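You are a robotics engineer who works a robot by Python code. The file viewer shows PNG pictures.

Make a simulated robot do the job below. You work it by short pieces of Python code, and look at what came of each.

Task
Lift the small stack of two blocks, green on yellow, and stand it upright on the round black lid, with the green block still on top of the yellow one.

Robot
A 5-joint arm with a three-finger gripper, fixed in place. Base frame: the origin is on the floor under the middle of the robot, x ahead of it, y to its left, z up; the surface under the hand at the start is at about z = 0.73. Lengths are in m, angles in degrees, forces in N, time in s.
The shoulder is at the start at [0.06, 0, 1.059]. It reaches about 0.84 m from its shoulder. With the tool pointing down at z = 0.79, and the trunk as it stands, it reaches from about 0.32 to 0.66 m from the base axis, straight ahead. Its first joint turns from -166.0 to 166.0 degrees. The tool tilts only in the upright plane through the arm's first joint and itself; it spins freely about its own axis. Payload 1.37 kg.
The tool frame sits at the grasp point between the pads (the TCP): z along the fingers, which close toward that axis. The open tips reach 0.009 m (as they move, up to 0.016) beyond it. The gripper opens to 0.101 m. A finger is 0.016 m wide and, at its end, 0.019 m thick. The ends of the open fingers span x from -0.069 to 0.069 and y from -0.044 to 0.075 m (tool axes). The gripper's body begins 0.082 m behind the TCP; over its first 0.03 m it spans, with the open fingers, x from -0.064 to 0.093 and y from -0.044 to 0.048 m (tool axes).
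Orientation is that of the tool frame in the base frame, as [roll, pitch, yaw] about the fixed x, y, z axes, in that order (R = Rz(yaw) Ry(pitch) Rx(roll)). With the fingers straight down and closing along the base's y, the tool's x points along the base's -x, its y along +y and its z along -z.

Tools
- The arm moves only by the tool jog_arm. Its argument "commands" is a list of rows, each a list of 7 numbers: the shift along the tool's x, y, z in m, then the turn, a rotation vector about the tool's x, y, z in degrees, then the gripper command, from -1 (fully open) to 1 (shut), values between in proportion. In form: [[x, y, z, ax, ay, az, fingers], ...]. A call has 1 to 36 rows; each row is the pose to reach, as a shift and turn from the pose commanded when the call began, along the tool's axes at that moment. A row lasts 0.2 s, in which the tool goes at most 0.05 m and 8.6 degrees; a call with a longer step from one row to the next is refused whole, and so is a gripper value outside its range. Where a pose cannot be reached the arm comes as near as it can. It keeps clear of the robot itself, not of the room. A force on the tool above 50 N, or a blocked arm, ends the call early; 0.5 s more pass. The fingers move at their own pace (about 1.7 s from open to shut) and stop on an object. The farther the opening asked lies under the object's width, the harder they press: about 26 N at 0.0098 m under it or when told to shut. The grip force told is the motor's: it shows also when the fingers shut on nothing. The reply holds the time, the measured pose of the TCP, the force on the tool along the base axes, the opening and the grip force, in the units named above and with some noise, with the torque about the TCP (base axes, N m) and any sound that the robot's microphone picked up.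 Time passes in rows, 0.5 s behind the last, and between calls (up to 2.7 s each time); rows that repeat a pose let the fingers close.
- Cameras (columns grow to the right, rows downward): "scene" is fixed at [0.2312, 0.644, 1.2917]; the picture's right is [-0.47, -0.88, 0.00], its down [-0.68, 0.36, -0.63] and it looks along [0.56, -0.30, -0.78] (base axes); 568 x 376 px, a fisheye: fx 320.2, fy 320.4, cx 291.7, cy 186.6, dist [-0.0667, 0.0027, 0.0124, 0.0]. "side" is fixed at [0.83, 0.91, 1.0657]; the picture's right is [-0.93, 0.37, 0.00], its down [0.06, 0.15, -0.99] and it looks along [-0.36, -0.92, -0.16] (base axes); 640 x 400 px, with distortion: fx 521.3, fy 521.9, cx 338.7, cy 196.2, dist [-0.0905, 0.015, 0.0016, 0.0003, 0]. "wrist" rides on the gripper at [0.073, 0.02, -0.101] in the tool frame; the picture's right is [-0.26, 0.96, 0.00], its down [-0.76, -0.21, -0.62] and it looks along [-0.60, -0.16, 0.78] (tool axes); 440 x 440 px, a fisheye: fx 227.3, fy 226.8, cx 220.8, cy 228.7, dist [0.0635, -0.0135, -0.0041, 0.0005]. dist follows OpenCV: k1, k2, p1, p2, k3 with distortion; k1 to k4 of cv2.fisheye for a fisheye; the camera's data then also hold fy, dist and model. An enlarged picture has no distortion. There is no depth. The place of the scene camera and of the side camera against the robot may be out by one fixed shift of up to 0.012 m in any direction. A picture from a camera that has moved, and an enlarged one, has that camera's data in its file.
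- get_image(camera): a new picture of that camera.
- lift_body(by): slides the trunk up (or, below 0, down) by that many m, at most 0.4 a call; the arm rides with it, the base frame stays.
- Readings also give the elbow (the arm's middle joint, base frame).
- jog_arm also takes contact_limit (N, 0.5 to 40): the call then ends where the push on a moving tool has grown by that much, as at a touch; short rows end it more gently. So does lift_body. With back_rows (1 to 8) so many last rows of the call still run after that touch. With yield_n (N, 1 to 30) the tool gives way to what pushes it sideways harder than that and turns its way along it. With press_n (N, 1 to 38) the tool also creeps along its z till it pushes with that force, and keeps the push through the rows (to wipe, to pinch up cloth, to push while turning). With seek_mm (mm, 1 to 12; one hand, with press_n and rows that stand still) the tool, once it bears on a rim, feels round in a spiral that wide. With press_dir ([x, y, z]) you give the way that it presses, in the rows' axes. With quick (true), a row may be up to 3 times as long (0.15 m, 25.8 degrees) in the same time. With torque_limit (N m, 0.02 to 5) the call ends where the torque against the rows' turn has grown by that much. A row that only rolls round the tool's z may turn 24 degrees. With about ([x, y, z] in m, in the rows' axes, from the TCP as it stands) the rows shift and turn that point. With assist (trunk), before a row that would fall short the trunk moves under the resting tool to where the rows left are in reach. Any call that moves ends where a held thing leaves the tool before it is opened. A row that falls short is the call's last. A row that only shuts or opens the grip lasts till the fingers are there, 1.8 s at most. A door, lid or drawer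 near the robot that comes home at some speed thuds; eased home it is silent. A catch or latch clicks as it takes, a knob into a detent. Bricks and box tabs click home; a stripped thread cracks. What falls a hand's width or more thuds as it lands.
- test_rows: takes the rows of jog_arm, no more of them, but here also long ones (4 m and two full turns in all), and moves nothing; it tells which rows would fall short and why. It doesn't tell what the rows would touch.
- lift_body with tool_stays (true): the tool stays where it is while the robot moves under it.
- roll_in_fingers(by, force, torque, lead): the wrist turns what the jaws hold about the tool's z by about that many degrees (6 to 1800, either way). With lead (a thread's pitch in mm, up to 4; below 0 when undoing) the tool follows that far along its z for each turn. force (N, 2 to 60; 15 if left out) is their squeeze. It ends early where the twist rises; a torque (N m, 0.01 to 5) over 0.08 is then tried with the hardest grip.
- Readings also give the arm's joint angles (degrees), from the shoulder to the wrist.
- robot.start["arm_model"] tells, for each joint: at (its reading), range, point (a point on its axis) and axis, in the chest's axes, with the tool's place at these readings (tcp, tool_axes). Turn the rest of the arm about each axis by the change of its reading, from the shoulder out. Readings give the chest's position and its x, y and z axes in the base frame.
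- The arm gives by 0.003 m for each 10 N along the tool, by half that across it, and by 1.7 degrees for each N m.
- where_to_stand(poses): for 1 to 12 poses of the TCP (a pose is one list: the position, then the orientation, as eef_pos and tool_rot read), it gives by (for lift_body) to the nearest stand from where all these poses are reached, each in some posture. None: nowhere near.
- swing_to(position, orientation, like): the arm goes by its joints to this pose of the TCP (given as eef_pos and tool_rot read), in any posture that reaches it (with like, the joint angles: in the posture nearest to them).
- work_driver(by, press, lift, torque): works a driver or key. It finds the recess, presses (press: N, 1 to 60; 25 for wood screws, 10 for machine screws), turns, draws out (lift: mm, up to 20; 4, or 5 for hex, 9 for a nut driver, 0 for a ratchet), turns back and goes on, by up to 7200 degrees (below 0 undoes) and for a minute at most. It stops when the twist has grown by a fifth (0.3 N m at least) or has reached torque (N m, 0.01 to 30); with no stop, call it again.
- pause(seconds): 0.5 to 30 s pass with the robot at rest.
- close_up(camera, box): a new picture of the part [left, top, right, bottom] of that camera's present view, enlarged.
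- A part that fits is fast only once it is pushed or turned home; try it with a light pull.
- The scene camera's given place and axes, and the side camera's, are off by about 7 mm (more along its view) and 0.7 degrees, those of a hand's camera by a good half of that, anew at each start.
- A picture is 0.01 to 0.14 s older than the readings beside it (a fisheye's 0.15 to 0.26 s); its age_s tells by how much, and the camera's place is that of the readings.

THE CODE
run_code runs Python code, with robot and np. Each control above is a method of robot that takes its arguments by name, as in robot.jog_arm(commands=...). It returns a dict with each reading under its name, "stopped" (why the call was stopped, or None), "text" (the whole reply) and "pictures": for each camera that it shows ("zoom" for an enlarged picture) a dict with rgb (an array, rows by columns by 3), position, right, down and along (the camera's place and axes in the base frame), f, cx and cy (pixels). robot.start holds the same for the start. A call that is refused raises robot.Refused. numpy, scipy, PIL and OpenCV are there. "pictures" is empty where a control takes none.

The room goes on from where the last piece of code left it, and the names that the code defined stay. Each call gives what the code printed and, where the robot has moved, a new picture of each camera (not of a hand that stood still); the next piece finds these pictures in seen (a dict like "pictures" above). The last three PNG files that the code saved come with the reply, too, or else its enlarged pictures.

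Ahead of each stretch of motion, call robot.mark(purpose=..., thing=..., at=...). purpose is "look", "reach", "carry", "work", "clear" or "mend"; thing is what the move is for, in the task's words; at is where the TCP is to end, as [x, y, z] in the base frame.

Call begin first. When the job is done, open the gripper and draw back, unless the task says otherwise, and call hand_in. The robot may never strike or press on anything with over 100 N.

Request:
begin()

```text
The code runs in /workdir/runs/start0.
time_s: 0.0
eef_pos: [0.4001, -0.1072, 0.9667]
tool_rot: [180.0, -0.1, -180.0]
contact_force: [-0.3, -0.4, 0.2]
torque: [0.01, 0.02, -0.04]
grip_width: 0.0984
gripper_force: 0.0
joint angles: [17.6, 19.7, 0.0, 115.5, 0.0, 44.8, -17.6]
elbow: [0.1984, -0.0446, 1.3635]
trunk travel left (down, up): [-0.458, 0.132]
chest position: [0.0, 0.001, 1.0583]
chest axes: [[1.0, 0.0004, 0.0002], [-0.0004, 1.0, -0.0004], [-0.0002, 0.0004, 1.0]]
at 0 s; pictures: scene, wrist, side
```

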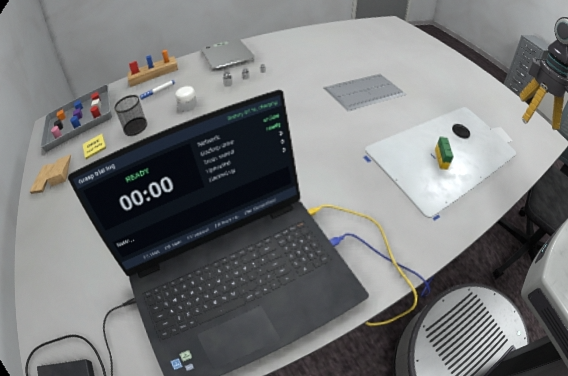

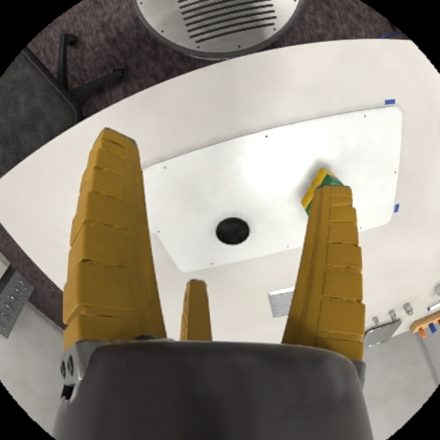

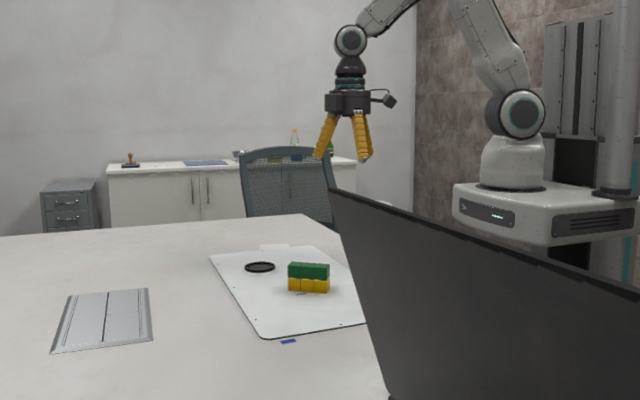

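```python
from PIL import Image
import json
print({k:v for k,v in robot.start.items() if k not in('pictures',)})
for k,p in robot.start['pictures'].items():
    print(k,{a:(b if a!='rgb' else b.shape) for a,b in p.items()})
Z={}
for name,cam,box in [('s1','side',[235,235,345,305]),('c1','scene',[415,110,495,180]),('w1','wrist',[205,150,355,260])]:
    r=robot.close_up(camera=cam,box=box)
    p=r['pictures']['zoom']; Z[name]=p
    print(name,{a:(b if a!='rgb' else b.shape) for a,b in p.items()})
    Image.fromarray(p['rgb']).save(name+'.png')
```

```text
{'stopped': None, 'text': 'time_s: 0.0\neef_pos: [0.4001, -0.1072, 0.9667]\ntool_rot: [180.0, -0.1, -180.0]\ncontact_force: [-0.3, -0.4, 0.2]\ntorque: [0.01, 0.02, -0.04]\ngrip_width: 0.0984\ngripper_force: 0.0\njoint angles: [17.6, 19.7, 0.0, 115.5, 0.0, 44.8, -17.6]\nelbow: [0.1984, -0.0446, 1.3635]\ntrunk travel left (down, up): [-0.458, 0.132]\nchest position: [0.0, 0.001, 1.0583]\nchest axes: [[1.0, 0.0004, 0.0002], [-0.0004, 1.0, -0.0004], [-0.0002, 0.0004, 1.0]]', 'time_s': 0.0, 'eef_pos': [0.4001, -0.1072, 0.9667], 'tool_rot': [180.0, -0.1, -180.0], 'contact_force': [-0.3, -0.4, 0.2], 'torque': [0.01, 0.02, -0.04], 'grip_width': 0.0984, 'gripper_force': 0.0, 'joint angles': [17.6, 19.7, 0.0, 115.5, 0.0, 44.8, -17.6], 'elbow': [0.1984, -0.0446, 1.3635], 'trunk travel left (down, up)': [-0.458, 0.132], 'chest position': [0.0, 0.001, 1.0583], 'chest axes': [[1.0, 0.0004, 0.0002], [-0.0004, 1.0, -0.0004], [-0.0002, 0.0004, 1.0]], 'arm_model': {'at': [17.6, 19.72, 0.0, 115.5, 0.0, 44.78, -17.62], 'range': [[-164.0, 164.0], [-84.0, 118.0], [0.0, 0.0], [2.0, 147.0], [0.0, 0.0], [-115.0, 115.0], [-172.0, 172.0]], 'point': [[0.0602, -0.0004, -0.1563], [0.0602, -0.0004, 0.0001], [0.0928, -0.0108, 0.0954], [0.2004, -0.045,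 0.3062], [0.2806, -0.0704, 0.271], [0.4007, -0.1085, 0.1439], [0.4007, -0.1085, 0.0739]], 'axis': [[-0.0002, 0.0004, -1.0], [0.3024, 0.9532, 0.0003], [0.0, 0.0, 0.0], [0.3024, 0.9532, 0.0003], [0.0, 0.0, 0.0], [0.3024, 0.9532, 0.0003], [-0.0002, 0.0004, -1.0]], 'slides': [False, False, False, False, False, False, False], 'tcp': [0.4007, -0.1084, -0.091], 'tool_axes': [[-1.0, -0.0003, 0.0002], [-0.0003, 1.0, 0.0004], [-0.0002, 0.0004, -1.0]]}}
scene {'position': array([0.2312, 0.644 , 1.2917]), 'right': array([-0.4697, -0.8828,  0.    ]), 'down': array([-0.6845,  0.3642, -0.6315]), 'along': array([ 0.5575, -0.2966, -0.7754]), 'f': 320.2, 'cx': 291.7, 'cy': 186.6, 'fy': 320.4, 'dist': array([-0.0667,  0.0027,  0.0124,  0.    ]), 'model': 'fisheye', 'age_s': 0.207, 'rgb': (376, 568, 3)}
wrist {'position': array([ 0.3267, -0.0879,  1.0697]), 'right': array([ 0.2649,  0.9643, -0.0021]), 'down': array([ 0.756 , -0.2063,  0.6212]), 'along': array([ 0.5986, -0.1662, -0.7836]), 'f': 227.3, 'cx': 220.8, 'cy': 228.7, 'fy': 226.8, 'dist': array([ 0.0635, -0.0135, -0.0041,  0.0005]), 'model': 'fisheye', 'age_s': 0.238, 'rgb': (440, 440, 3)}
side {'position': array([0.83  , 0.91  , 1.0657]), 'right': array([-0.9304,  0.3667,  0.    ]), 'down': array([ 0.0575,  0.1458, -0.9876]), 'along': array([-0.3621, -0.9189, -0.1567]), 'f': 521.3, 'cx': 338.7, 'cy': 196.2, 'fy': 521.9, 'dist': array([-0.0905,  0.015 ,  0.0016,  0.0003,  0.    ]), 'model': 'radial', 'age_s': 0.037, 'rgb': (400, 640, 3)}
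s1 {'position': array([0.83  , 0.91  , 1.0657]), 'right': array([-0.9304,  0.3667,  0.    ]), 'down': array([ 0.0575,  0.1458, -0.9876]), 'along': array([-0.3621, -0.9189, -0.1567]), 'f': 2930.0, 'cx': 595.7, 'cy': -217.8, 'age_s': 0.037, 'rgb': (397, 640, 3)}
c1 {'position': array([0.2312, 0.644 , 1.2917]), 'right': array([-0.4697, -0.8828,  0.    ]), 'down': array([-0.6845,  0.3642, -0.6315]), 'along': array([ 0.5575, -0.2966, -0.7754]), 'f': 1502.8, 'cx': -615.9, 'cy': 523.1, 'age_s': 0.207, 'rgb': (568, 568, 3)}
w1 {'position': array([ 0.3267, -0.0879,  1.0697]), 'right': array([ 0.2649,  0.9643, -0.0021]), 'down': array([ 0.756 , -0.2063,  0.6212]), 'along': array([ 0.5986, -0.1662, -0.7836]), 'f': 585.0, 'cx': 42.0, 'cy': 291.8, 'age_s': 0.238, 'rgb': (440, 440, 3)}
at 0 s; pictures: s1.png, c1.png, w1.png
```

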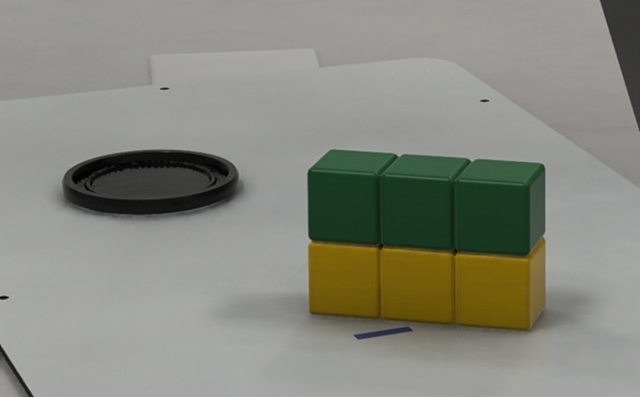

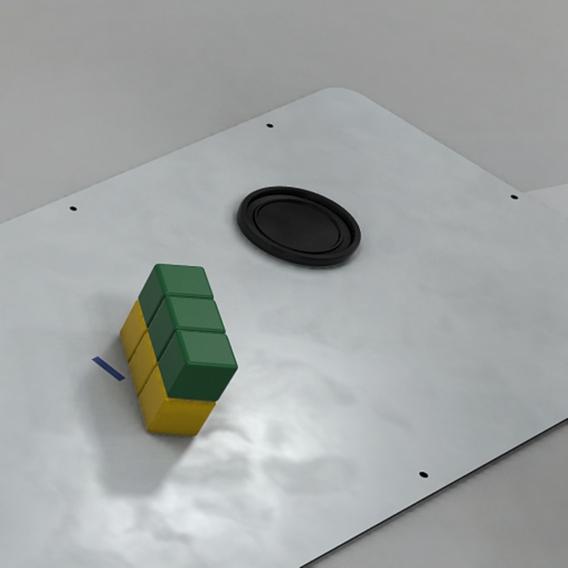

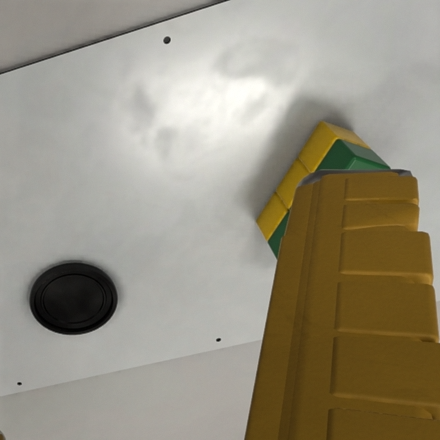

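```python
def zoom(name,cam,box):
    r=robot.close_up(camera=cam,box=box)
    p=r['pictures']['zoom']; Z[name]=p
    print(name,p['f'],p['cx'],p['cy'],p['rgb'].shape)
    Image.fromarray(p['rgb']).save(name+'.png')
    return p
zoom('s2','side',[295,70,405,175]);
zoom('s3','side',[275,250,345,305]);
zoom('c2','scene',[420,130,470,178]);
```

```text
s2 1955.0 277.1 476.3 (397, 640, 3)
s3 3731.7 526.4 -384.7 (397, 640, 3)
c2 2118.9 -858.4 532.3 (568, 568, 3)
at 0 s; pictures: s2.png, s3.png, c2.png
```

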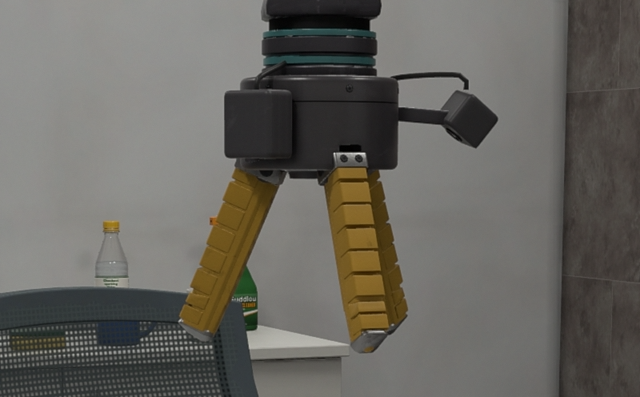

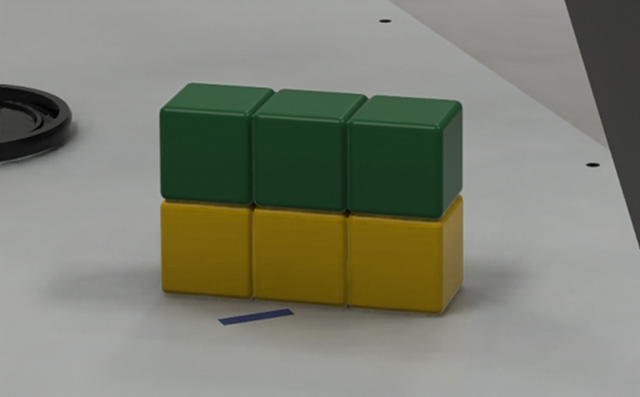

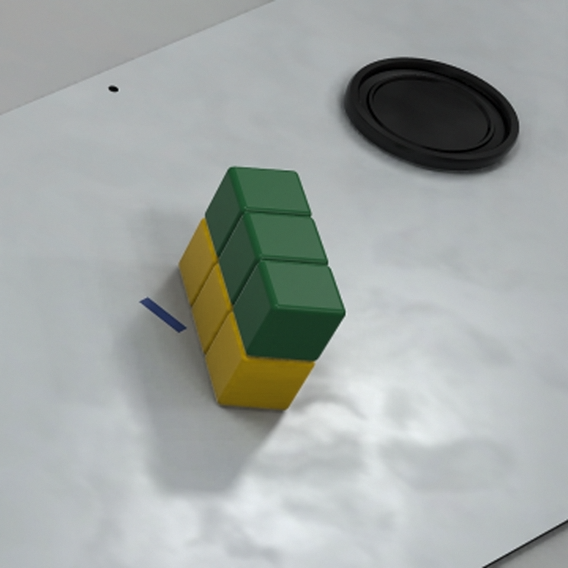

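```python
import cv2
from scipy.spatial.transform import Rotation as Rot
from scipy.optimize import least_squares
def camR(p): 
    M=np.array([p['right'],p['down'],p['along']]).T
    U,_,Vt=np.linalg.svd(M); return U@Vt
def nrm(p,uv):
    uv=np.array(uv,float)
    if 'dist' in p:
        K=np.array([[p['f'],0,p['cx']],[0,p['fy'],p['cy']],[0,0,1]])
        if p['model']=='fisheye': q=cv2.fisheye.undistortPoints(uv.reshape(1,1,2),K,np.array(p['dist'])).ravel()
        else: q=cv2.undistortPoints(uv.reshape(1,1,2),K,np.array(p['dist'])).ravel()
        return q
    return (uv-[p['cx'],p['cy']])/p['f']
def ray(p,uv):
    q=nrm(p,uv); d=camR(p)@np.array([q[0],q[1],1]); return np.array(p['position']),d/np.linalg.norm(d)
def onz(p,uv,z):
    o,d=ray(p,uv); return o+d*(z-o[2])/d[2]
def tri(obs):
    A=np.zeros((3,3));b=np.zeros(3);R=[]
    for n,uv in obs:
        o,d=ray(Z[n],uv);M=np.eye(3)-np.outer(d,d);A+=M;b+=M@o;R.append((M,o))
    x=np.linalg.solve(A,b); return x.round(4),[round(float(np.linalg.norm(M@(x-o))),4) for M,o in R]
np.set_printoptions(precision=4,suppress=True)
F={'A':[('s1',(164.5,89)),('c1',(269.5,125.5)),('w1',(19.5,383.5))],
'B':[('s1',(4,297.5)),('c1',(73,208.5)),('w1',(218.5,339.5))],
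'C':[('s1',(484.5,100.5)),('c1',(514,197))],
'D':[('s3',(593,165)),('c1',(423.5,474.5)),('w1',(167,40))],
'lid':[('s1',(150.5,175)),('c1',(300,223)),('w1',(73.5,299))],
'yb_near':[('s3',(443,314)),('c2',(218,407))],
'yb_near2':[('s3',(464,288)),('c2',(287,411)),('w1',(322,120))],
'yb_far':[('s3',(161,293)),('c2',(178,266))],
'gt_far':[('s3',(160,106)),('c2',(231,166))],
'gt_near':[('s3',(442,125)),('c2',(273,308))],
}
for k,o in F.items():
    print(k,tri(o),[onz(Z[n],uv,0.733) for n,uv in o])
zoom('w2','wrist',[130,90,410,290]);
zoom('w3','wrist',[290,155,360,225]);
zoom('w4','wrist',[205,205,260,260]);
```

```text
A (array([ 0.6101, -0.1608,  0.7779]), [0.0246, 0.0282, 0.0265]) [array([ 0.5497, -0.3147,  0.733 ]), array([ 0.6554, -0.1946,  0.733 ]), array([ 0.6736, -0.2035,  0.733 ])]
B (array([ 0.6631, -0.0398,  0.7345]), [0.0084, 0.0094, 0.0017]) [array([ 0.6647, -0.064 ,  0.733 ]), array([ 0.6529, -0.0314,  0.733 ]), array([ 0.6664, -0.0384,  0.733 ])]
C (array([ 0.4837, -0.1205,  0.794 ]), [0.0264, 0.0264]) [array([ 0.426 , -0.2455,  0.733 ]), array([ 0.54  , -0.2657,  0.733 ])]
D (array([ 0.4281, -0.0464,  0.7344]), [0.0073, 0.0101, 0.0037]) [array([ 0.4224, -0.0707,  0.733 ]), array([ 0.4197, -0.0361,  0.733 ]), array([ 0.4323, -0.0467,  0.733 ])]
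lid (array([ 0.5892, -0.1387,  0.7405]), [0.0097, 0.0104, 0.0018]) [array([ 0.5848, -0.189 ,  0.733 ]), array([ 0.5822, -0.1368,  0.733 ]), array([ 0.5966, -0.1386,  0.733 ])]
yb_near (array([0.5101, 0.0542, 0.7334]), [0.0081, 0.0081]) [array([0.5081, 0.0338, 0.733 ]), array([0.5032, 0.0637, 0.733 ])]
yb_near2 (array([0.4983, 0.0352, 0.7341]), [0.0065, 0.0088, 0.0027]) [array([0.4959, 0.0168, 0.733 ]), array([0.4903, 0.0434, 0.733 ]), array([0.502, 0.036, 0.733])]
yb_far (array([0.5722, 0.0106, 0.7322]), [0.0087, 0.0087]) [array([ 0.572, -0.009,  0.733]), array([0.5633, 0.0226, 0.733 ])]
gt_far (array([0.5719, 0.0107, 0.7825]), [0.0086, 0.0086]) [array([ 0.5244, -0.1763,  0.733 ]), array([ 0.5954, -0.0382,  0.733 ])]
gt_near (array([0.5106, 0.055 , 0.7836]), [0.0082, 0.0082]) [array([ 0.4498, -0.1251,  0.733 ]), array([0.5302, 0.008 , 0.733 ])]
w2 260.0 122.1 291.3 (440, 440, 3)
w3 1110.9 -347.2 438.0 (440, 440, 3)
w4 1641.4 134.0 191.5 (440, 440, 3)
at 0 s; pictures: w2.png, w3.png, w4.png
```

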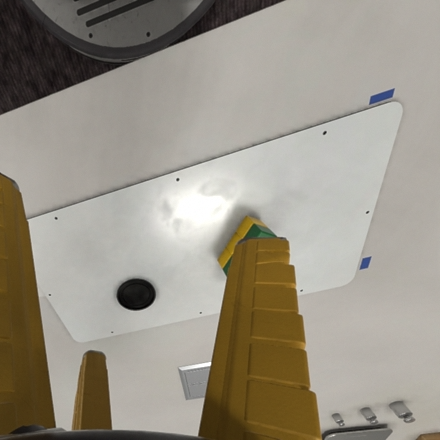

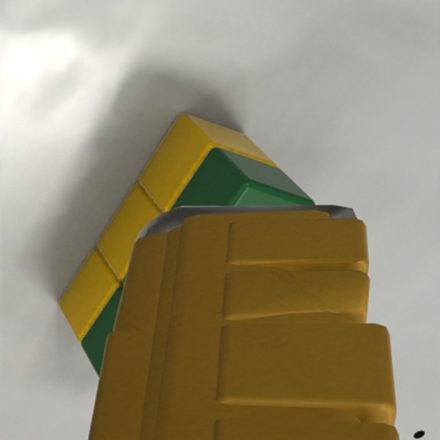

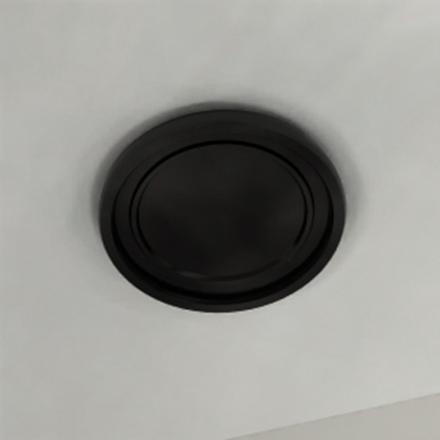

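```python
w2holes={'A':(112,332),'B':(200.5,312.5),'C':(50,295),'D':(177.5,179.5),'E':(56,218),'F':(325,132.5),'G':(367.5,212),'H':(302,290.5)}
H={k:onz(Z['w2'],uv,0.733) for k,uv in w2holes.items()}
print(H)
def proj(p,X):
    c=camR(p).T@(np.array(X)-p['position'])
    if 'dist' in p:
        K=np.array([[p['f'],0,p['cx']],[0,p['fy'],p['cy']],[0,0,1]])
        if p['model']=='fisheye': return cv2.fisheye.projectPoints(c.reshape(1,1,3),np.zeros(3),np.zeros(3),K,np.array(p['dist']))[0].ravel()
        return cv2.projectPoints(c.reshape(1,1,3),np.zeros(3),np.zeros(3),K,np.array(p['dist']))[0].ravel()
    return c[:2]/c[2]*p['f']+[p['cx'],p['cy']]
zoom('c3','scene',[365,105,520,225]);
zoom('s4','side',[200,235,375,345]);
zoom('c4','scene',[505,10,568,135]);
for n in('c3','s4'):
    print(n,{k:proj(Z[n],X).round() for k,X in H.items()})
```

```text
{'A': array([ 0.6734, -0.2036,  0.733 ]), 'B': array([ 0.6664, -0.0384,  0.733 ]), 'C': array([ 0.5598, -0.2777,  0.733 ]), 'D': array([ 0.4324, -0.0469,  0.733 ]), 'E': array([ 0.4385, -0.212 ,  0.733 ]), 'F': array([0.426, 0.118, 0.733]), 'G': array([0.5401, 0.1907, 0.733 ]), 'H': array([0.6602, 0.1267, 0.733 ])}
c3 800.6 -187.6 356.9 (568, 568, 3)
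s4 1852.2 504.7 -137.7 (397, 640, 3)
c4 698.5 -561.0 708.3 (568, 568, 3)
c3 {'A': array([277., 135.]), 'B': array([175., 180.]), 'C': array([406., 170.]), 'D': array([362., 318.]), 'E': array([469., 256.]), 'F': array([240., 389.]), 'G': array([ 88., 331.]), 'H': array([ 60., 232.])}
s4 {'A': array([ 75., 120.]), 'B': array([136., 203.]), 'C': array([230.,  71.]), 'D': array([538., 149.]), 'E': array([433.,  78.]), 'F': array([676., 242.]), 'G': array([518., 331.]), 'H': array([217., 317.])}
at 0 s; pictures: c3.png, s4.png, c4.png
```

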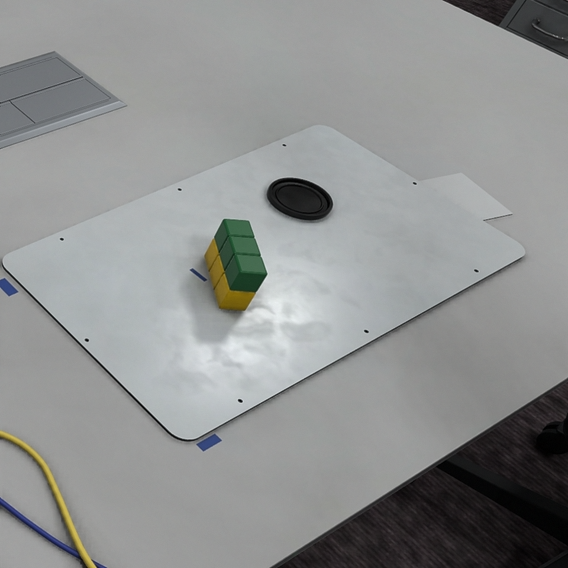

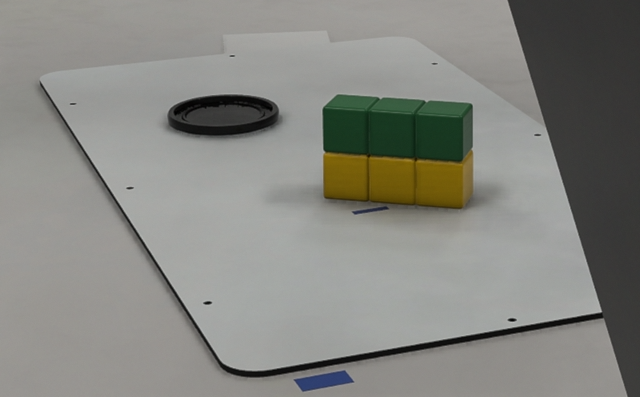

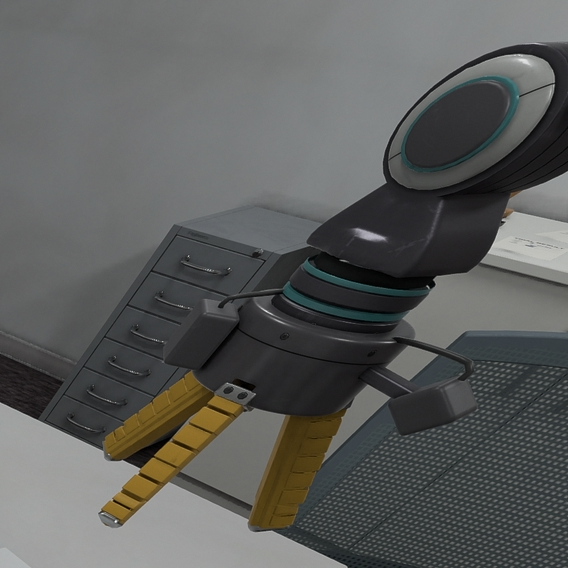

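```python
def dot(p,uv,r=6):
    g=p['rgb'].astype(float).mean(2);u,v=int(round(uv[0])),int(round(uv[1]))
    s=g[v-r:v+r+1,u-r:u+r+1];bg=np.median(s);w=np.clip(bg-s-0.3*(bg-s.min()),0,None)
    yy,xx=np.mgrid[v-r:v+r+1,u-r:u+r+1];return ((w*xx).sum()/w.sum(),(w*yy).sum()/w.sum())
HO={'w2':{k:dot(Z['w2'],uv,3) for k,uv in w2holes.items()},
'c3':{k:dot(Z['c3'],uv,4) for k,uv in {'A':(284,145),'B':(179.5,189),'C':(415,183),'D':(366.5,331),'E':(476,270.5),'F':(240.5,401),'G':(87,340),'H':(62,239)}.items()},
's4':{k:dot(Z['s4'],uv,6) for k,uv in {'A':(73,104),'B':(130,188),'C':(232,56),'D':(537.5,135),'E':(434,64),'G':(512,320),'H':(207.5,303)}.items()}}
print(HO)
def up(name,box,s=4,out=None):
    im=Image.fromarray(Z[name]['rgb']).crop(box); im=im.resize((im.width*s,im.height*s),Image.BICUBIC); im.save((out or name+'_u')+'.png')
keys=list('ABCDEFGH')
def corr(p,d,tool=None):
    q=dict(p);R=camR(p);R2=R@Rot.from_rotvec(d[3:]).as_matrix()
    q['position']=p['position']+R@d[:3];q['right'],q['down'],q['along']=R2.T;return q
def res(x):
    D={'w':x[0:6],'c':x[6:12],'s':x[12:18]};z=x[18];P=x[19:35].reshape(8,2);r=[]
    for n,o in HO.items():
        p=corr(Z[n],D[n[0]])
        for k,uv in o.items(): r+=list((proj(p,[*P[keys.index(k)],z])-uv)/0.4)
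    r+=list(D['w'][:3]/0.0025)+list(D['w'][3:]/np.radians(0.25))
    for c in 'cs': r+=list(D[c][:3]/0.007)+list(D[c][3:]/np.radians(0.5))
    r.append((z-0.732)/0.004)
    return np.array(r)
x0=np.r_[np.zeros(18),0.733,np.array([H[k][:2] for k in keys]).ravel()]
s=least_squares(res,x0,x_scale=0.001);x=s.x
print(s.cost,x[:18].reshape(3,6),x[18],x[19:].reshape(8,2)); print(np.sqrt(np.diag(np.linalg.inv(s.jac.T@s.jac)))[18:23]); print(s.fun.round(1))
D={'w':x[0:6],'c':x[6:12],'s':x[12:18]}
ZC={n:corr(p,D[n[0]]) for n,p in Z.items()}
def tric(obs):
    A=np.zeros((3,3));b=np.zeros(3);R=[]
    for n,uv in obs:
        o,d=ray(corr(Z[n],D[n[0]]),uv);M=np.eye(3)-np.outer(d,d);A+=M;b+=M@o;R.append((M,o))
    x=np.linalg.solve(A,b); return x.round(4),[round(float(np.linalg.norm(M@(x-o))),4) for M,o in R]
for k,o in list(F.items())[3:]: print(k,tric(o))
up('s2',(160,130,440,370),4)
up('c4',(80,340,380,550),3)
```

```text
{'w2': {'A': (np.float64(111.65995686556435), np.float64(331.89360172537744)), 'B': (np.float64(200.32343499197432), np.float64(312.349518459069)), 'C': (np.float64(49.44182235332677), np.float64(294.46476565060635)), 'D': (np.float64(177.26937314906223), np.float64(179.1117966436328)), 'E': (np.float64(55.65433311504038), np.float64(217.77002837808342)), 'F': (np.float64(324.2790697674419), np.float64(132.48230535894845)), 'G': (np.float64(367.0512677106637), np.float64(211.8480611483967)), 'H': (np.float64(301.0927610040015), np.float64(290.18515823935974))}, 'c3': {'A': (np.float64(283.81261892839257), np.float64(144.71036554832247)), 'B': (np.float64(179.1681855840928), np.float64(189.10024855012432)), 'C': (np.float64(414.1647972389991), np.float64(182.923209663503)), 'D': (np.float64(365.8557320347699), np.float64(330.9494834569699)), 'E': (np.float64(475.8454824535002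), np.float64(270.38831035935715)), 'F': (np.float64(239.7790996784566), np.float64(400.3382636655949)), 'G': (np.float64(86.40108569903), np.float64(339.7176292604788)), 'H': (np.float64(61.30488974113134), np.float64(238.66970278044099))}, 's4': {'A': (np.float64(72.39930876998088), np.float64(103.47065358266988)), 'B': (np.float64(129.49918912995835), np.float64(187.59053254437868)), 'C': (np.float64(231.84357541899442), np.float64(55.52633679169992)), 'D': (np.float64(537.1641586867306), np.float64(134.5378827738609)), 'E': (np.float64(434.1226648215875), np.float64(63.254522091529104)), 'G': (np.float64(511.623187784164), np.float64(319.4791970489834)), 'H': (np.float64(207.2971835545484), np.float64(302.487027701984))}}
3.549191053015419 [[ 0.0001  0.0006 -0.0006  0.0006  0.0011  0.0065]
 [ 0.0005 -0.0023 -0.      0.0035 -0.0059 -0.012 ]
 [ 0.002   0.0045  0.001  -0.0058 -0.0024 -0.0024]] 0.7308951249014202 [[ 0.6754 -0.2048]
 [ 0.67   -0.0382]
 [ 0.5591 -0.2785]
 [ 0.4334 -0.0454]
 [ 0.4386 -0.212 ]
 [ 0.4283  0.121 ]
 [ 0.5443  0.1947]
 [ 0.6648  0.1282]]
[0.0025 0.0031 0.0032 0.0029 0.0028]
[ 0.1 -0.1 -0.4  0.1 -0.  -0.4  0.   0.  -0.  -0.  -0.1  0.1  0.3  0.1
  0.1  0.2  0.   0.1 -0.2 -0.2  0.   0.   0.1 -0.  -0.1 -0.1 -0.   0.1
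  0.1 -0.   0.1  0.1 -0.1 -0.1  0.2  0.2 -0.1  0.  -0.   0.2  0.1 -0.1
 -0.  -0.1 -0.   0.   0.   0.2 -0.2  0.1  0.2  1.5  0.1 -0.3 -0.   0.4
 -0.7 -1.4  0.3  0.6  0.1 -0.7 -0.3 -0.3 -0.3]
D (array([ 0.4334, -0.0451,  0.731 ]), [0.0003, 0.0003, 0.0004])
lid (array([ 0.5959, -0.1382,  0.7363]), [0.0009, 0.0003, 0.001])
yb_near (array([0.5163, 0.0569, 0.7311]), [0.0001, 0.0001])
yb_near2 (array([0.5037, 0.0377, 0.7312]), [0.001, 0.0011, 0.0009])
yb_far (array([0.5785, 0.0147, 0.7304]), [0.0004, 0.0004])
gt_far (array([0.5781, 0.0148, 0.7806]), [0.0003, 0.0003])
gt_near (array([0.5168, 0.0577, 0.7812]), [0.0002, 0.0002])
at 0 s; pictures: s2_u.png, c4_u.png
```

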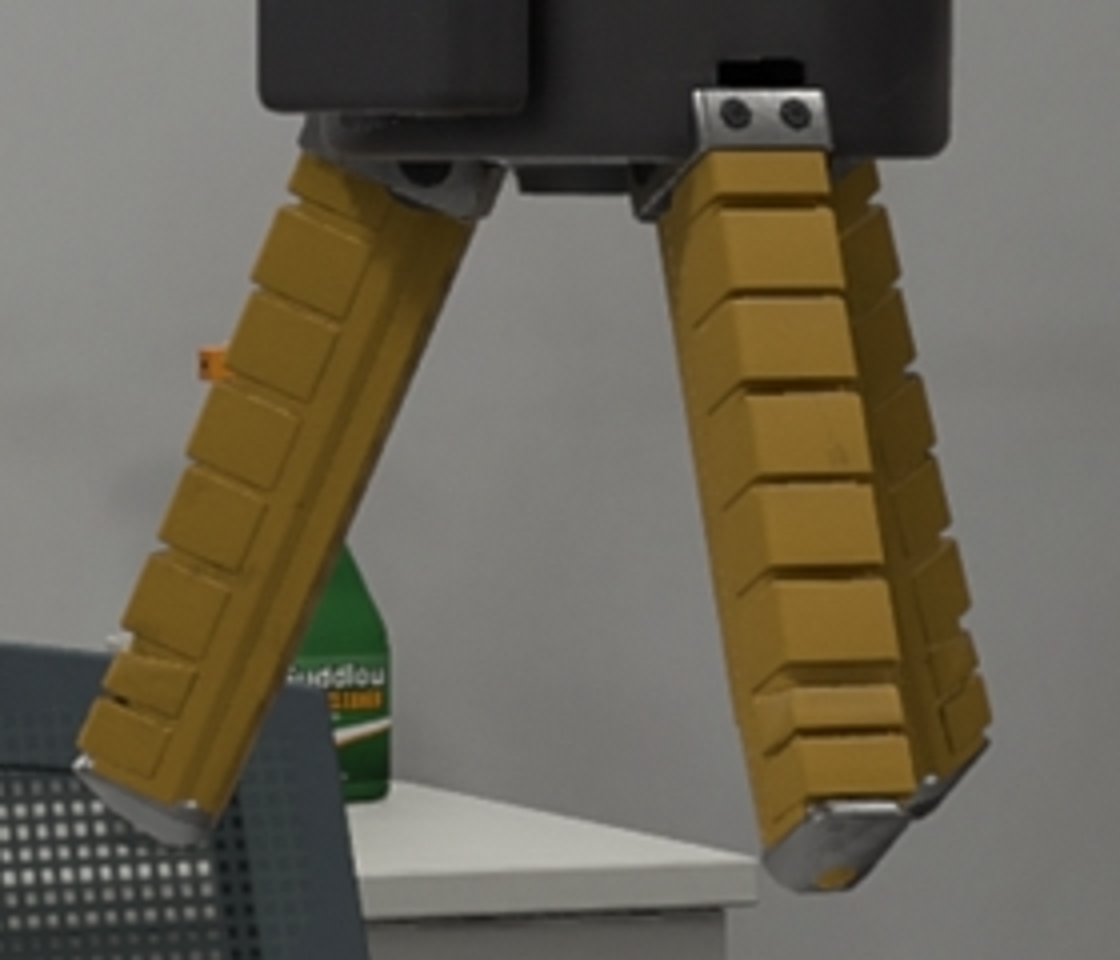

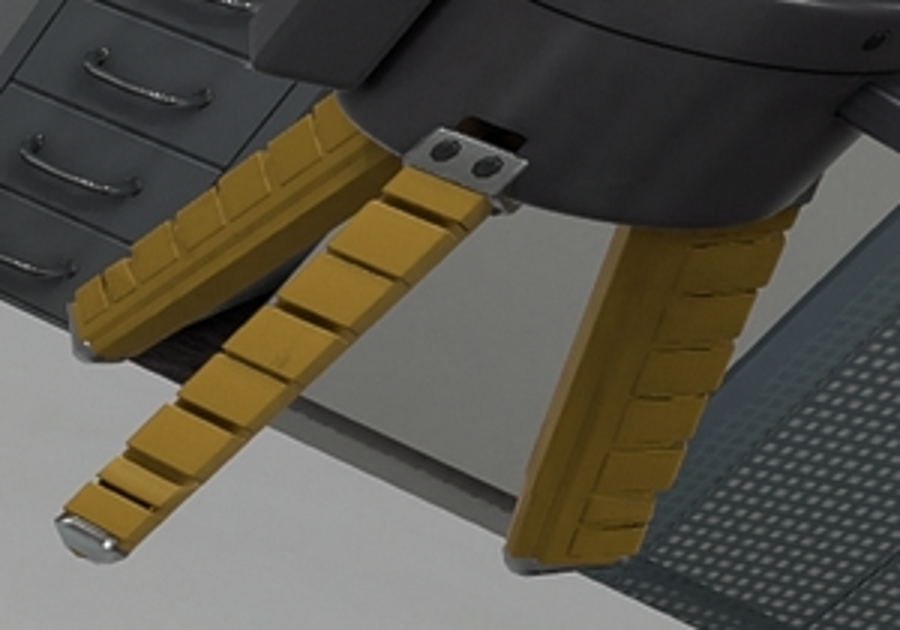

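```python
from PIL import ImageDraw
def C(n): return corr(Z[n],D[n[0]])
def overlay(n,polys,box=None,s=3,out=None):
    p=C(n);im=Image.fromarray(Z[n]['rgb'])
    box=box or (0,0,im.width,im.height)
    im=im.crop(box);im=im.resize((im.width*s,im.height*s),Image.BICUBIC);d=ImageDraw.Draw(im)
    for P in polys:
        uv=[tuple((proj(p,X)-box[:2]+0.5)*s-0.5) for X in P]; d.line(uv,fill=(255,0,0),width=1)
    im.save((out or n+'_o')+'.png')
def circ(c,r,z): return [(c[0]+r*np.cos(t),c[1]+r*np.sin(t),z) for t in np.linspace(0,2*np.pi,73)]
def boxp(c,yaw,z0,z1,L=0.075,W=0.025):
    a=np.array([np.cos(np.radians(yaw)),np.sin(np.radians(yaw))]);b=np.array([-a[1],a[0]])
    q=[np.array(c)+i*a*L/2+j*b*W/2 for i,j in[(1,1),(1,-1),(-1,-1),(-1,1),(1,1)]]
    return [[(*k,z0) for k in q],[(*k,z1) for k in q]]+[[(*k,z0),(*k,z1)] for k in q[:4]]
t=np.array(robot.start['eef_pos'])
G=[[t+[0,0,-0.02],t+[0,0,0.2]],circ(t,0.044,t[2]+0.082),circ(t,0.0575,t[2]-0.009),circ(t,0.0325,t[2]+0.15)]
overlay('s2',G,(160,0,520,380),3)
overlay('c4',G,(80,230,480,550),3)
zb=0.7309
O=boxp((0.5404,0.0255),-34.2,zb,zb+0.025)+boxp((0.5404,0.0255),-34.2,zb+0.025,zb+0.05)+[circ((0.5959,-0.1382),0.0325,zb+0.007)]
overlay('c2',O,(150,40,540,430),3)
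```

```text
at 0 s; pictures: s2_o.png, c4_o.png, c2_o.png
```

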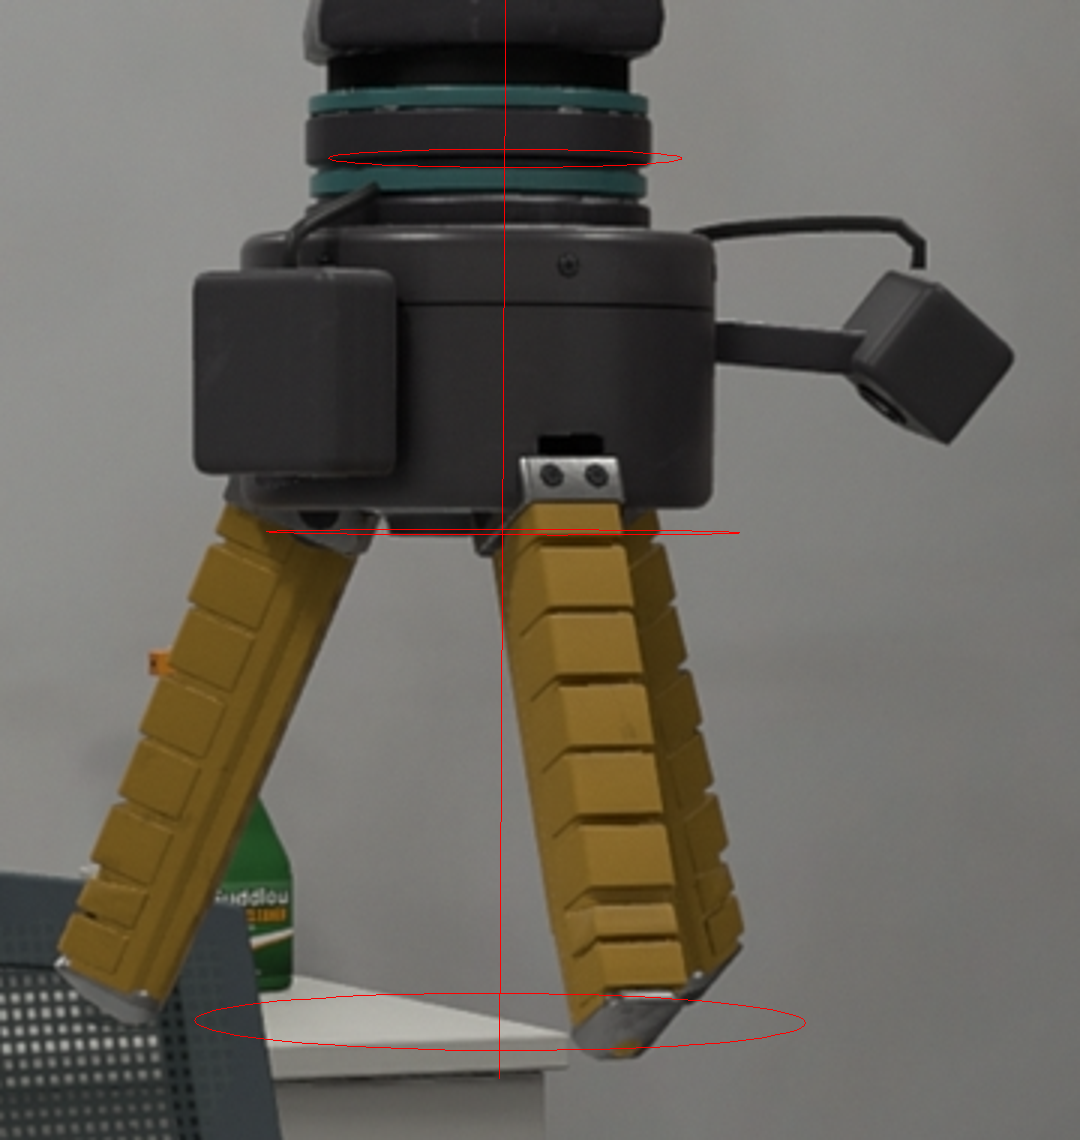

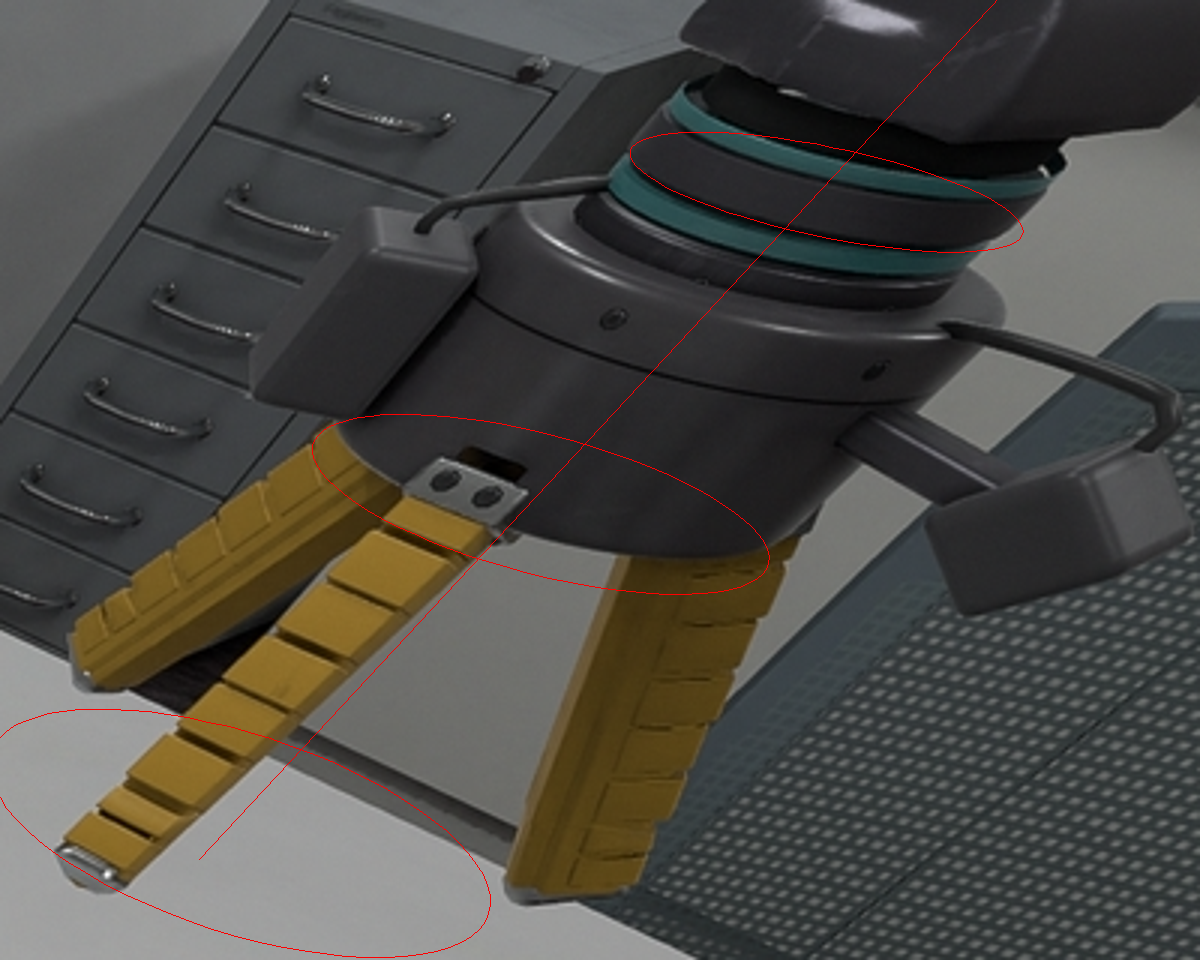

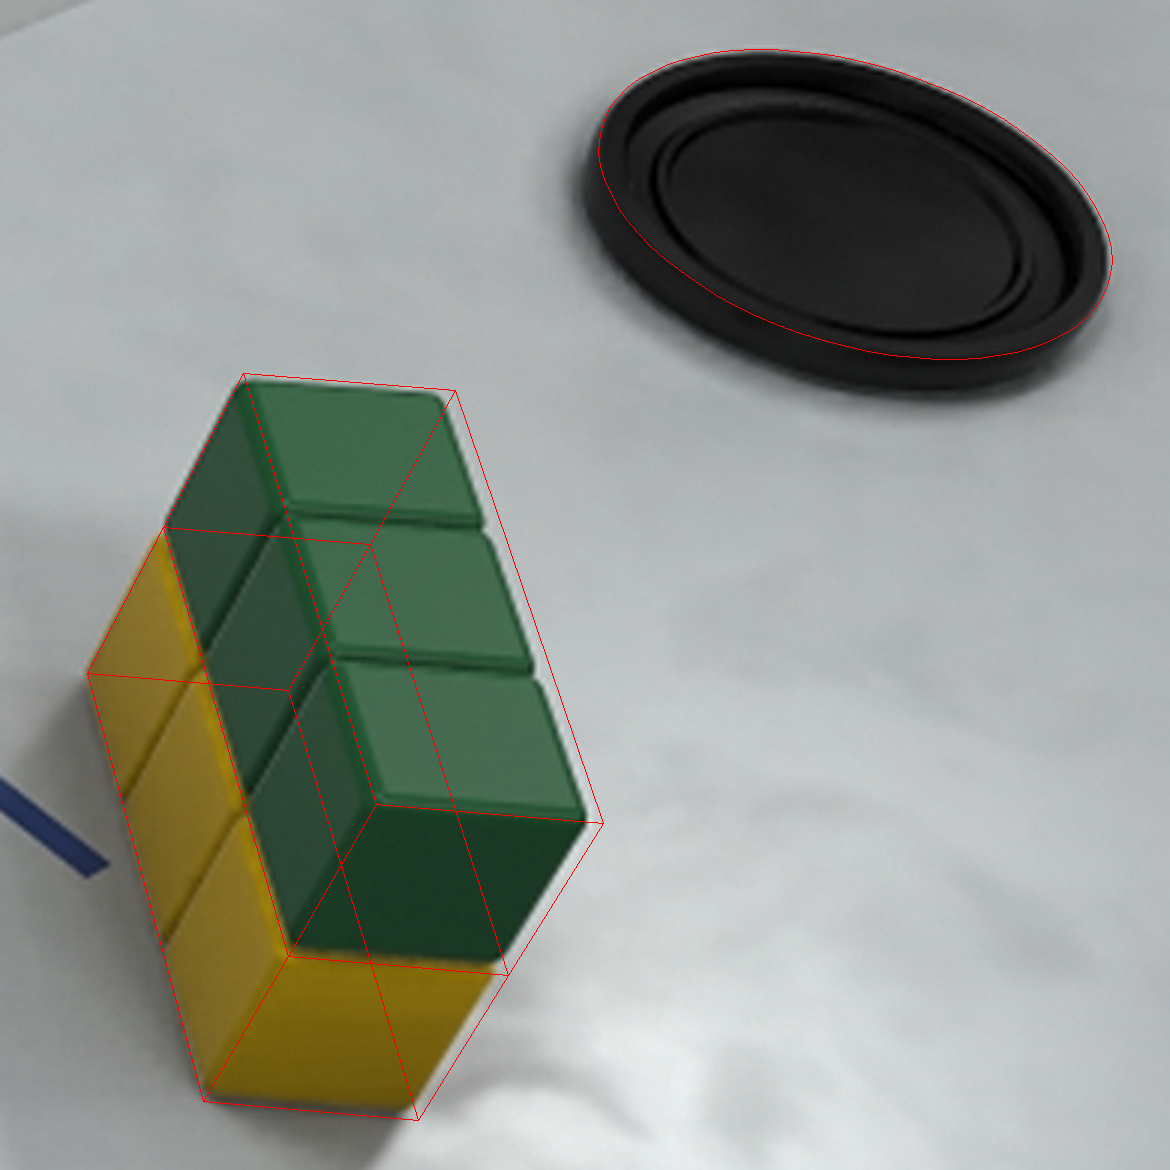

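```python
def o2(uv,off,s=3): return (np.array(uv)+0.5)/s-0.5+off
def pose(r): return np.array(r['eef_pos']),Rot.from_euler('xyz',r['tool_rot'],degrees=True).as_matrix()
T0=pose(robot.start)
# gripper features: name -> tool coords from params g=(rb,zb,dx,ry,zs)
def gf(g): return {'b0':[0,g[0],g[1]],'b1':[g[0]*0.866,g[0]*0.5,g[1]],'m0':[-g[2],g[3],g[4]],'m1':[g[2],g[3],g[4]],'palm':[0,0,-0.082]}
GO=[('s2',T0,'b0',o2((568,264),(160,0)),0.7),('s2',T0,'m0',o2((552,475),(160,0)),0.7),('s2',T0,'m1',o2((597,475),(160,0)),0.7),('s2',T0,'palm',o2((477,534),(160,0)),1.2),
('c4',T0,'b0',o2((613,319),(80,230)),1),('c4',T0,'b1',o2((876,371),(80,230)),1.5),('c4',T0,'m0',o2((445,481),(80,230)),1),('c4',T0,'m1',o2((488,496),(80,230)),1)]
def res(x):
    D={'w':x[0:6],'c':x[6:12],'s':x[12:18]};z=x[18];P=x[19:35].reshape(8,2);g=gf(x[35:40]);r=[]
    for n,o in HO.items():
        p=corr(Z[n],D[n[0]])
        for k,uv in o.items(): r+=list((proj(p,[*P[keys.index(k)],z])-uv)/0.3)
    for n,(t,R),k,uv,sg in GO:
        r+=list((proj(corr(Z[n],D[n[0]]),t+R@g[k])-uv)/sg)
    r+=list(D['w'][:3]/0.0025)+list(D['w'][3:]/np.radians(0.3))
    for c in 'cs': r+=list(D[c][:3]/0.007)+list(D[c][3:]/np.radians(0.5))
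    r.append((z-0.732)/0.005); r.append((x[35]-0.0442)/0.0007)
    return np.array(r)
s=least_squares(res,np.r_[x[:35],0.044,-0.13,0.004,0.047,-0.093],x_scale=0.001);x=s.x
print(s.cost,x[:18].reshape(3,6),x[18],x[19:35].reshape(8,2),x[35:]); print(np.sqrt(np.diag(np.linalg.inv(s.jac.T@s.jac)))[18:23]); print(s.fun.round(1))
D={'w':x[0:6],'c':x[6:12],'s':x[12:18]}
for k,o in list(F.items())[3:]: print(k,tric(o))
overlay('s2',G,(160,0,520,380),3)
```

```text
9.581806859898078 [[ 0.0029 -0.0018 -0.0032  0.0022  0.002   0.0084]
 [-0.0016 -0.0004 -0.001   0.0031 -0.0041 -0.0109]
 [ 0.0051  0.0045  0.0017 -0.0055 -0.0009 -0.0019]] 0.732344187346802 [[ 0.671  -0.2003]
 [ 0.666  -0.0343]
 [ 0.555  -0.2737]
 [ 0.4302 -0.0412]
 [ 0.4351 -0.2072]
 [ 0.4254  0.1249]
 [ 0.5411  0.1983]
 [ 0.661   0.1317]] [ 0.0437 -0.1296  0.0044  0.045  -0.093 ]
[0.0017 0.0014 0.0018 0.0013 0.0015]
[ 0.1  0.2 -0.3  0.2 -0.3 -0.3  0.4 -0.1 -0.  -0.2 -0.1  0.2  0.1 -0.1
  0.1 -0.   0.1  0.1 -0.1 -0.4 -0.1  0.1  0.3 -0.1 -0.2 -0.1 -0.   0.3
 -0.1  0.   0.1  0.1 -0.   0.   0.2  0.3 -0.1  0.2 -0.2 -0.   0.  -0.3
 -0.  -0.2 -0.1  0.   1.7  0.6 -0.6 -0.3 -0.5 -0.3 -0.3 -0.1  1.1  0.4
  0.3 -0.3 -0.7 -0.4 -1.   0.1  1.1 -0.7 -1.3  0.4  0.4  1.6 -0.2 -0.1
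 -0.1  0.4 -0.5 -1.3  0.7  0.6  0.2 -0.6 -0.1 -0.2  0.1 -0.7]
D (array([ 0.4302, -0.0409,  0.7323]), [0.0004, 0.0003, 0.0004])
lid (array([ 0.592 , -0.134 ,  0.7376]), [0.0009, 0.0003, 0.001])
yb_near (array([0.513 , 0.0608, 0.7325]), [0.0001, 0.0001])
yb_near2 (array([0.5004, 0.0416, 0.7326]), [0.001, 0.001, 0.0009])
yb_far (array([0.5749, 0.0187, 0.7318]), [0.0004, 0.0004])
gt_far (array([0.5745, 0.0188, 0.7819]), [0.0003, 0.0003])
gt_near (array([0.5134, 0.0617, 0.7825]), [0.0002, 0.0002])
at 0 s; pictures: s2_o.png
```

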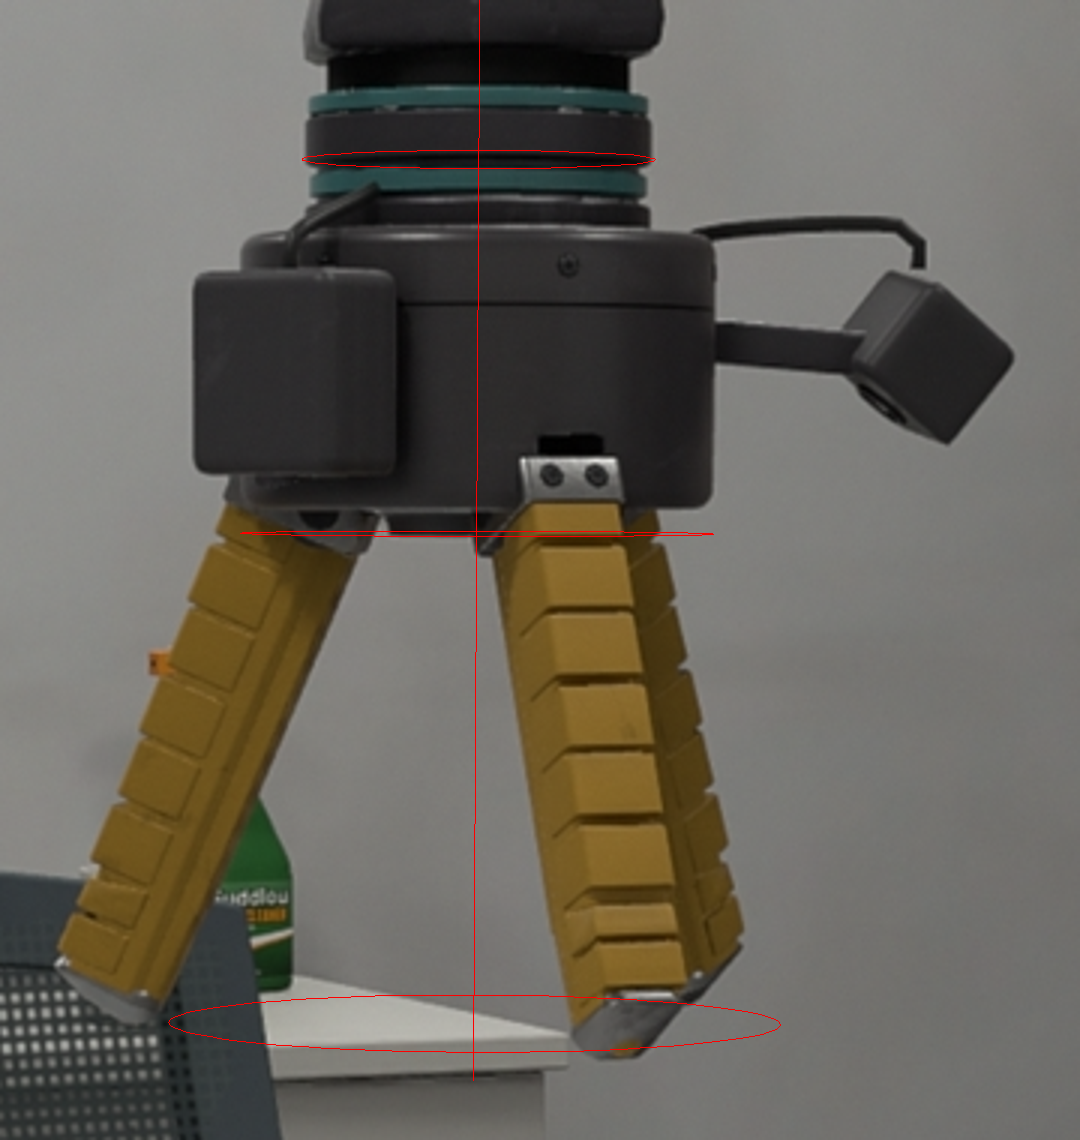

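```python
def Rdown(yaw): return Rot.from_euler('z',yaw,degrees=True).as_matrix()@np.diag([-1.,1,-1])
cmd=[np.array(robot.start['eef_pos']),Rdown(0)]
def rows(path):
    out=[]
    for p,R,g in path:
        out.append([*(cmd[1].T@(np.array(p)-cmd[0])),*Rot.from_matrix(cmd[1].T@R).as_rotvec(degrees=True),g])
    return [[float(v) for v in r] for r in out]
def go(path,**kw):
    global last
    last=robot.jog_arm(commands=rows(path),**kw); print(last['text'])
    if not last['stopped']: cmd[0]=np.array(path[-1][0]);cmd[1]=path[-1][1]
    return last
def ss(t): t=np.clip(t,0,1); return t*t*(3-2*t)
yaw=-34.5
sc=np.array([0.5373,0.0301]); ty=Rdown(yaw)[:2,1]
tgt=np.r_[sc-0.008*ty,0.815]
p0=cmd[0].copy();N=11;path=[]
for i in range(1,N+1):
    t=i/N;a=ss(t/0.88);b=ss(t)
    path.append((np.r_[p0[:2]+(tgt-p0)[:2]*a,p0[2]+(tgt-p0)[2]*b],Rdown(yaw*a),-1+0.4*a))
print(robot.test_rows(commands=rows(path+[((*tgt[:2],0.752),Rdown(yaw),0),((*tgt[:2],0.80),Rdown(yaw),0),((0.588,-0.141,0.80),Rdown(yaw),0),((0.588,-0.141,0.755),Rdown(yaw),0)]))['text'])
robot.mark(purpose='reach',thing='stack of two blocks',at=[float(tgt[0]),float(tgt[1]),0.752])
go(path);T1=pose(last)
```

```text
every row is in reach
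time_s: 3.0
eef_pos: [0.5332, 0.0238, 0.8166]
tool_rot: [-179.8, -0.2, 145.5]
contact_force: [-0.6, -0.2, -0.8]
torque: [0.01, 0.0, -0.01]
grip_width: 0.0805
gripper_force: 1.4
joint angles: [-2.8, 52.0, 0.0, 90.7, 0.0, 37.6, 37.1]
elbow: [0.3461, 0.015, 1.2377]
joints allow a turn about the tool's z of: [130.0, -210.0]
trunk travel left (down, up): [-0.458, 0.132]
chest position: [0.0014, 0.0013, 1.0586]
chest axes: [[1.0, 0.0, -0.0003], [0.0, 1.0, -0.0008], [0.0003, 0.0008, 1.0]]
at 3 s; pictures: scene, wrist, side
```

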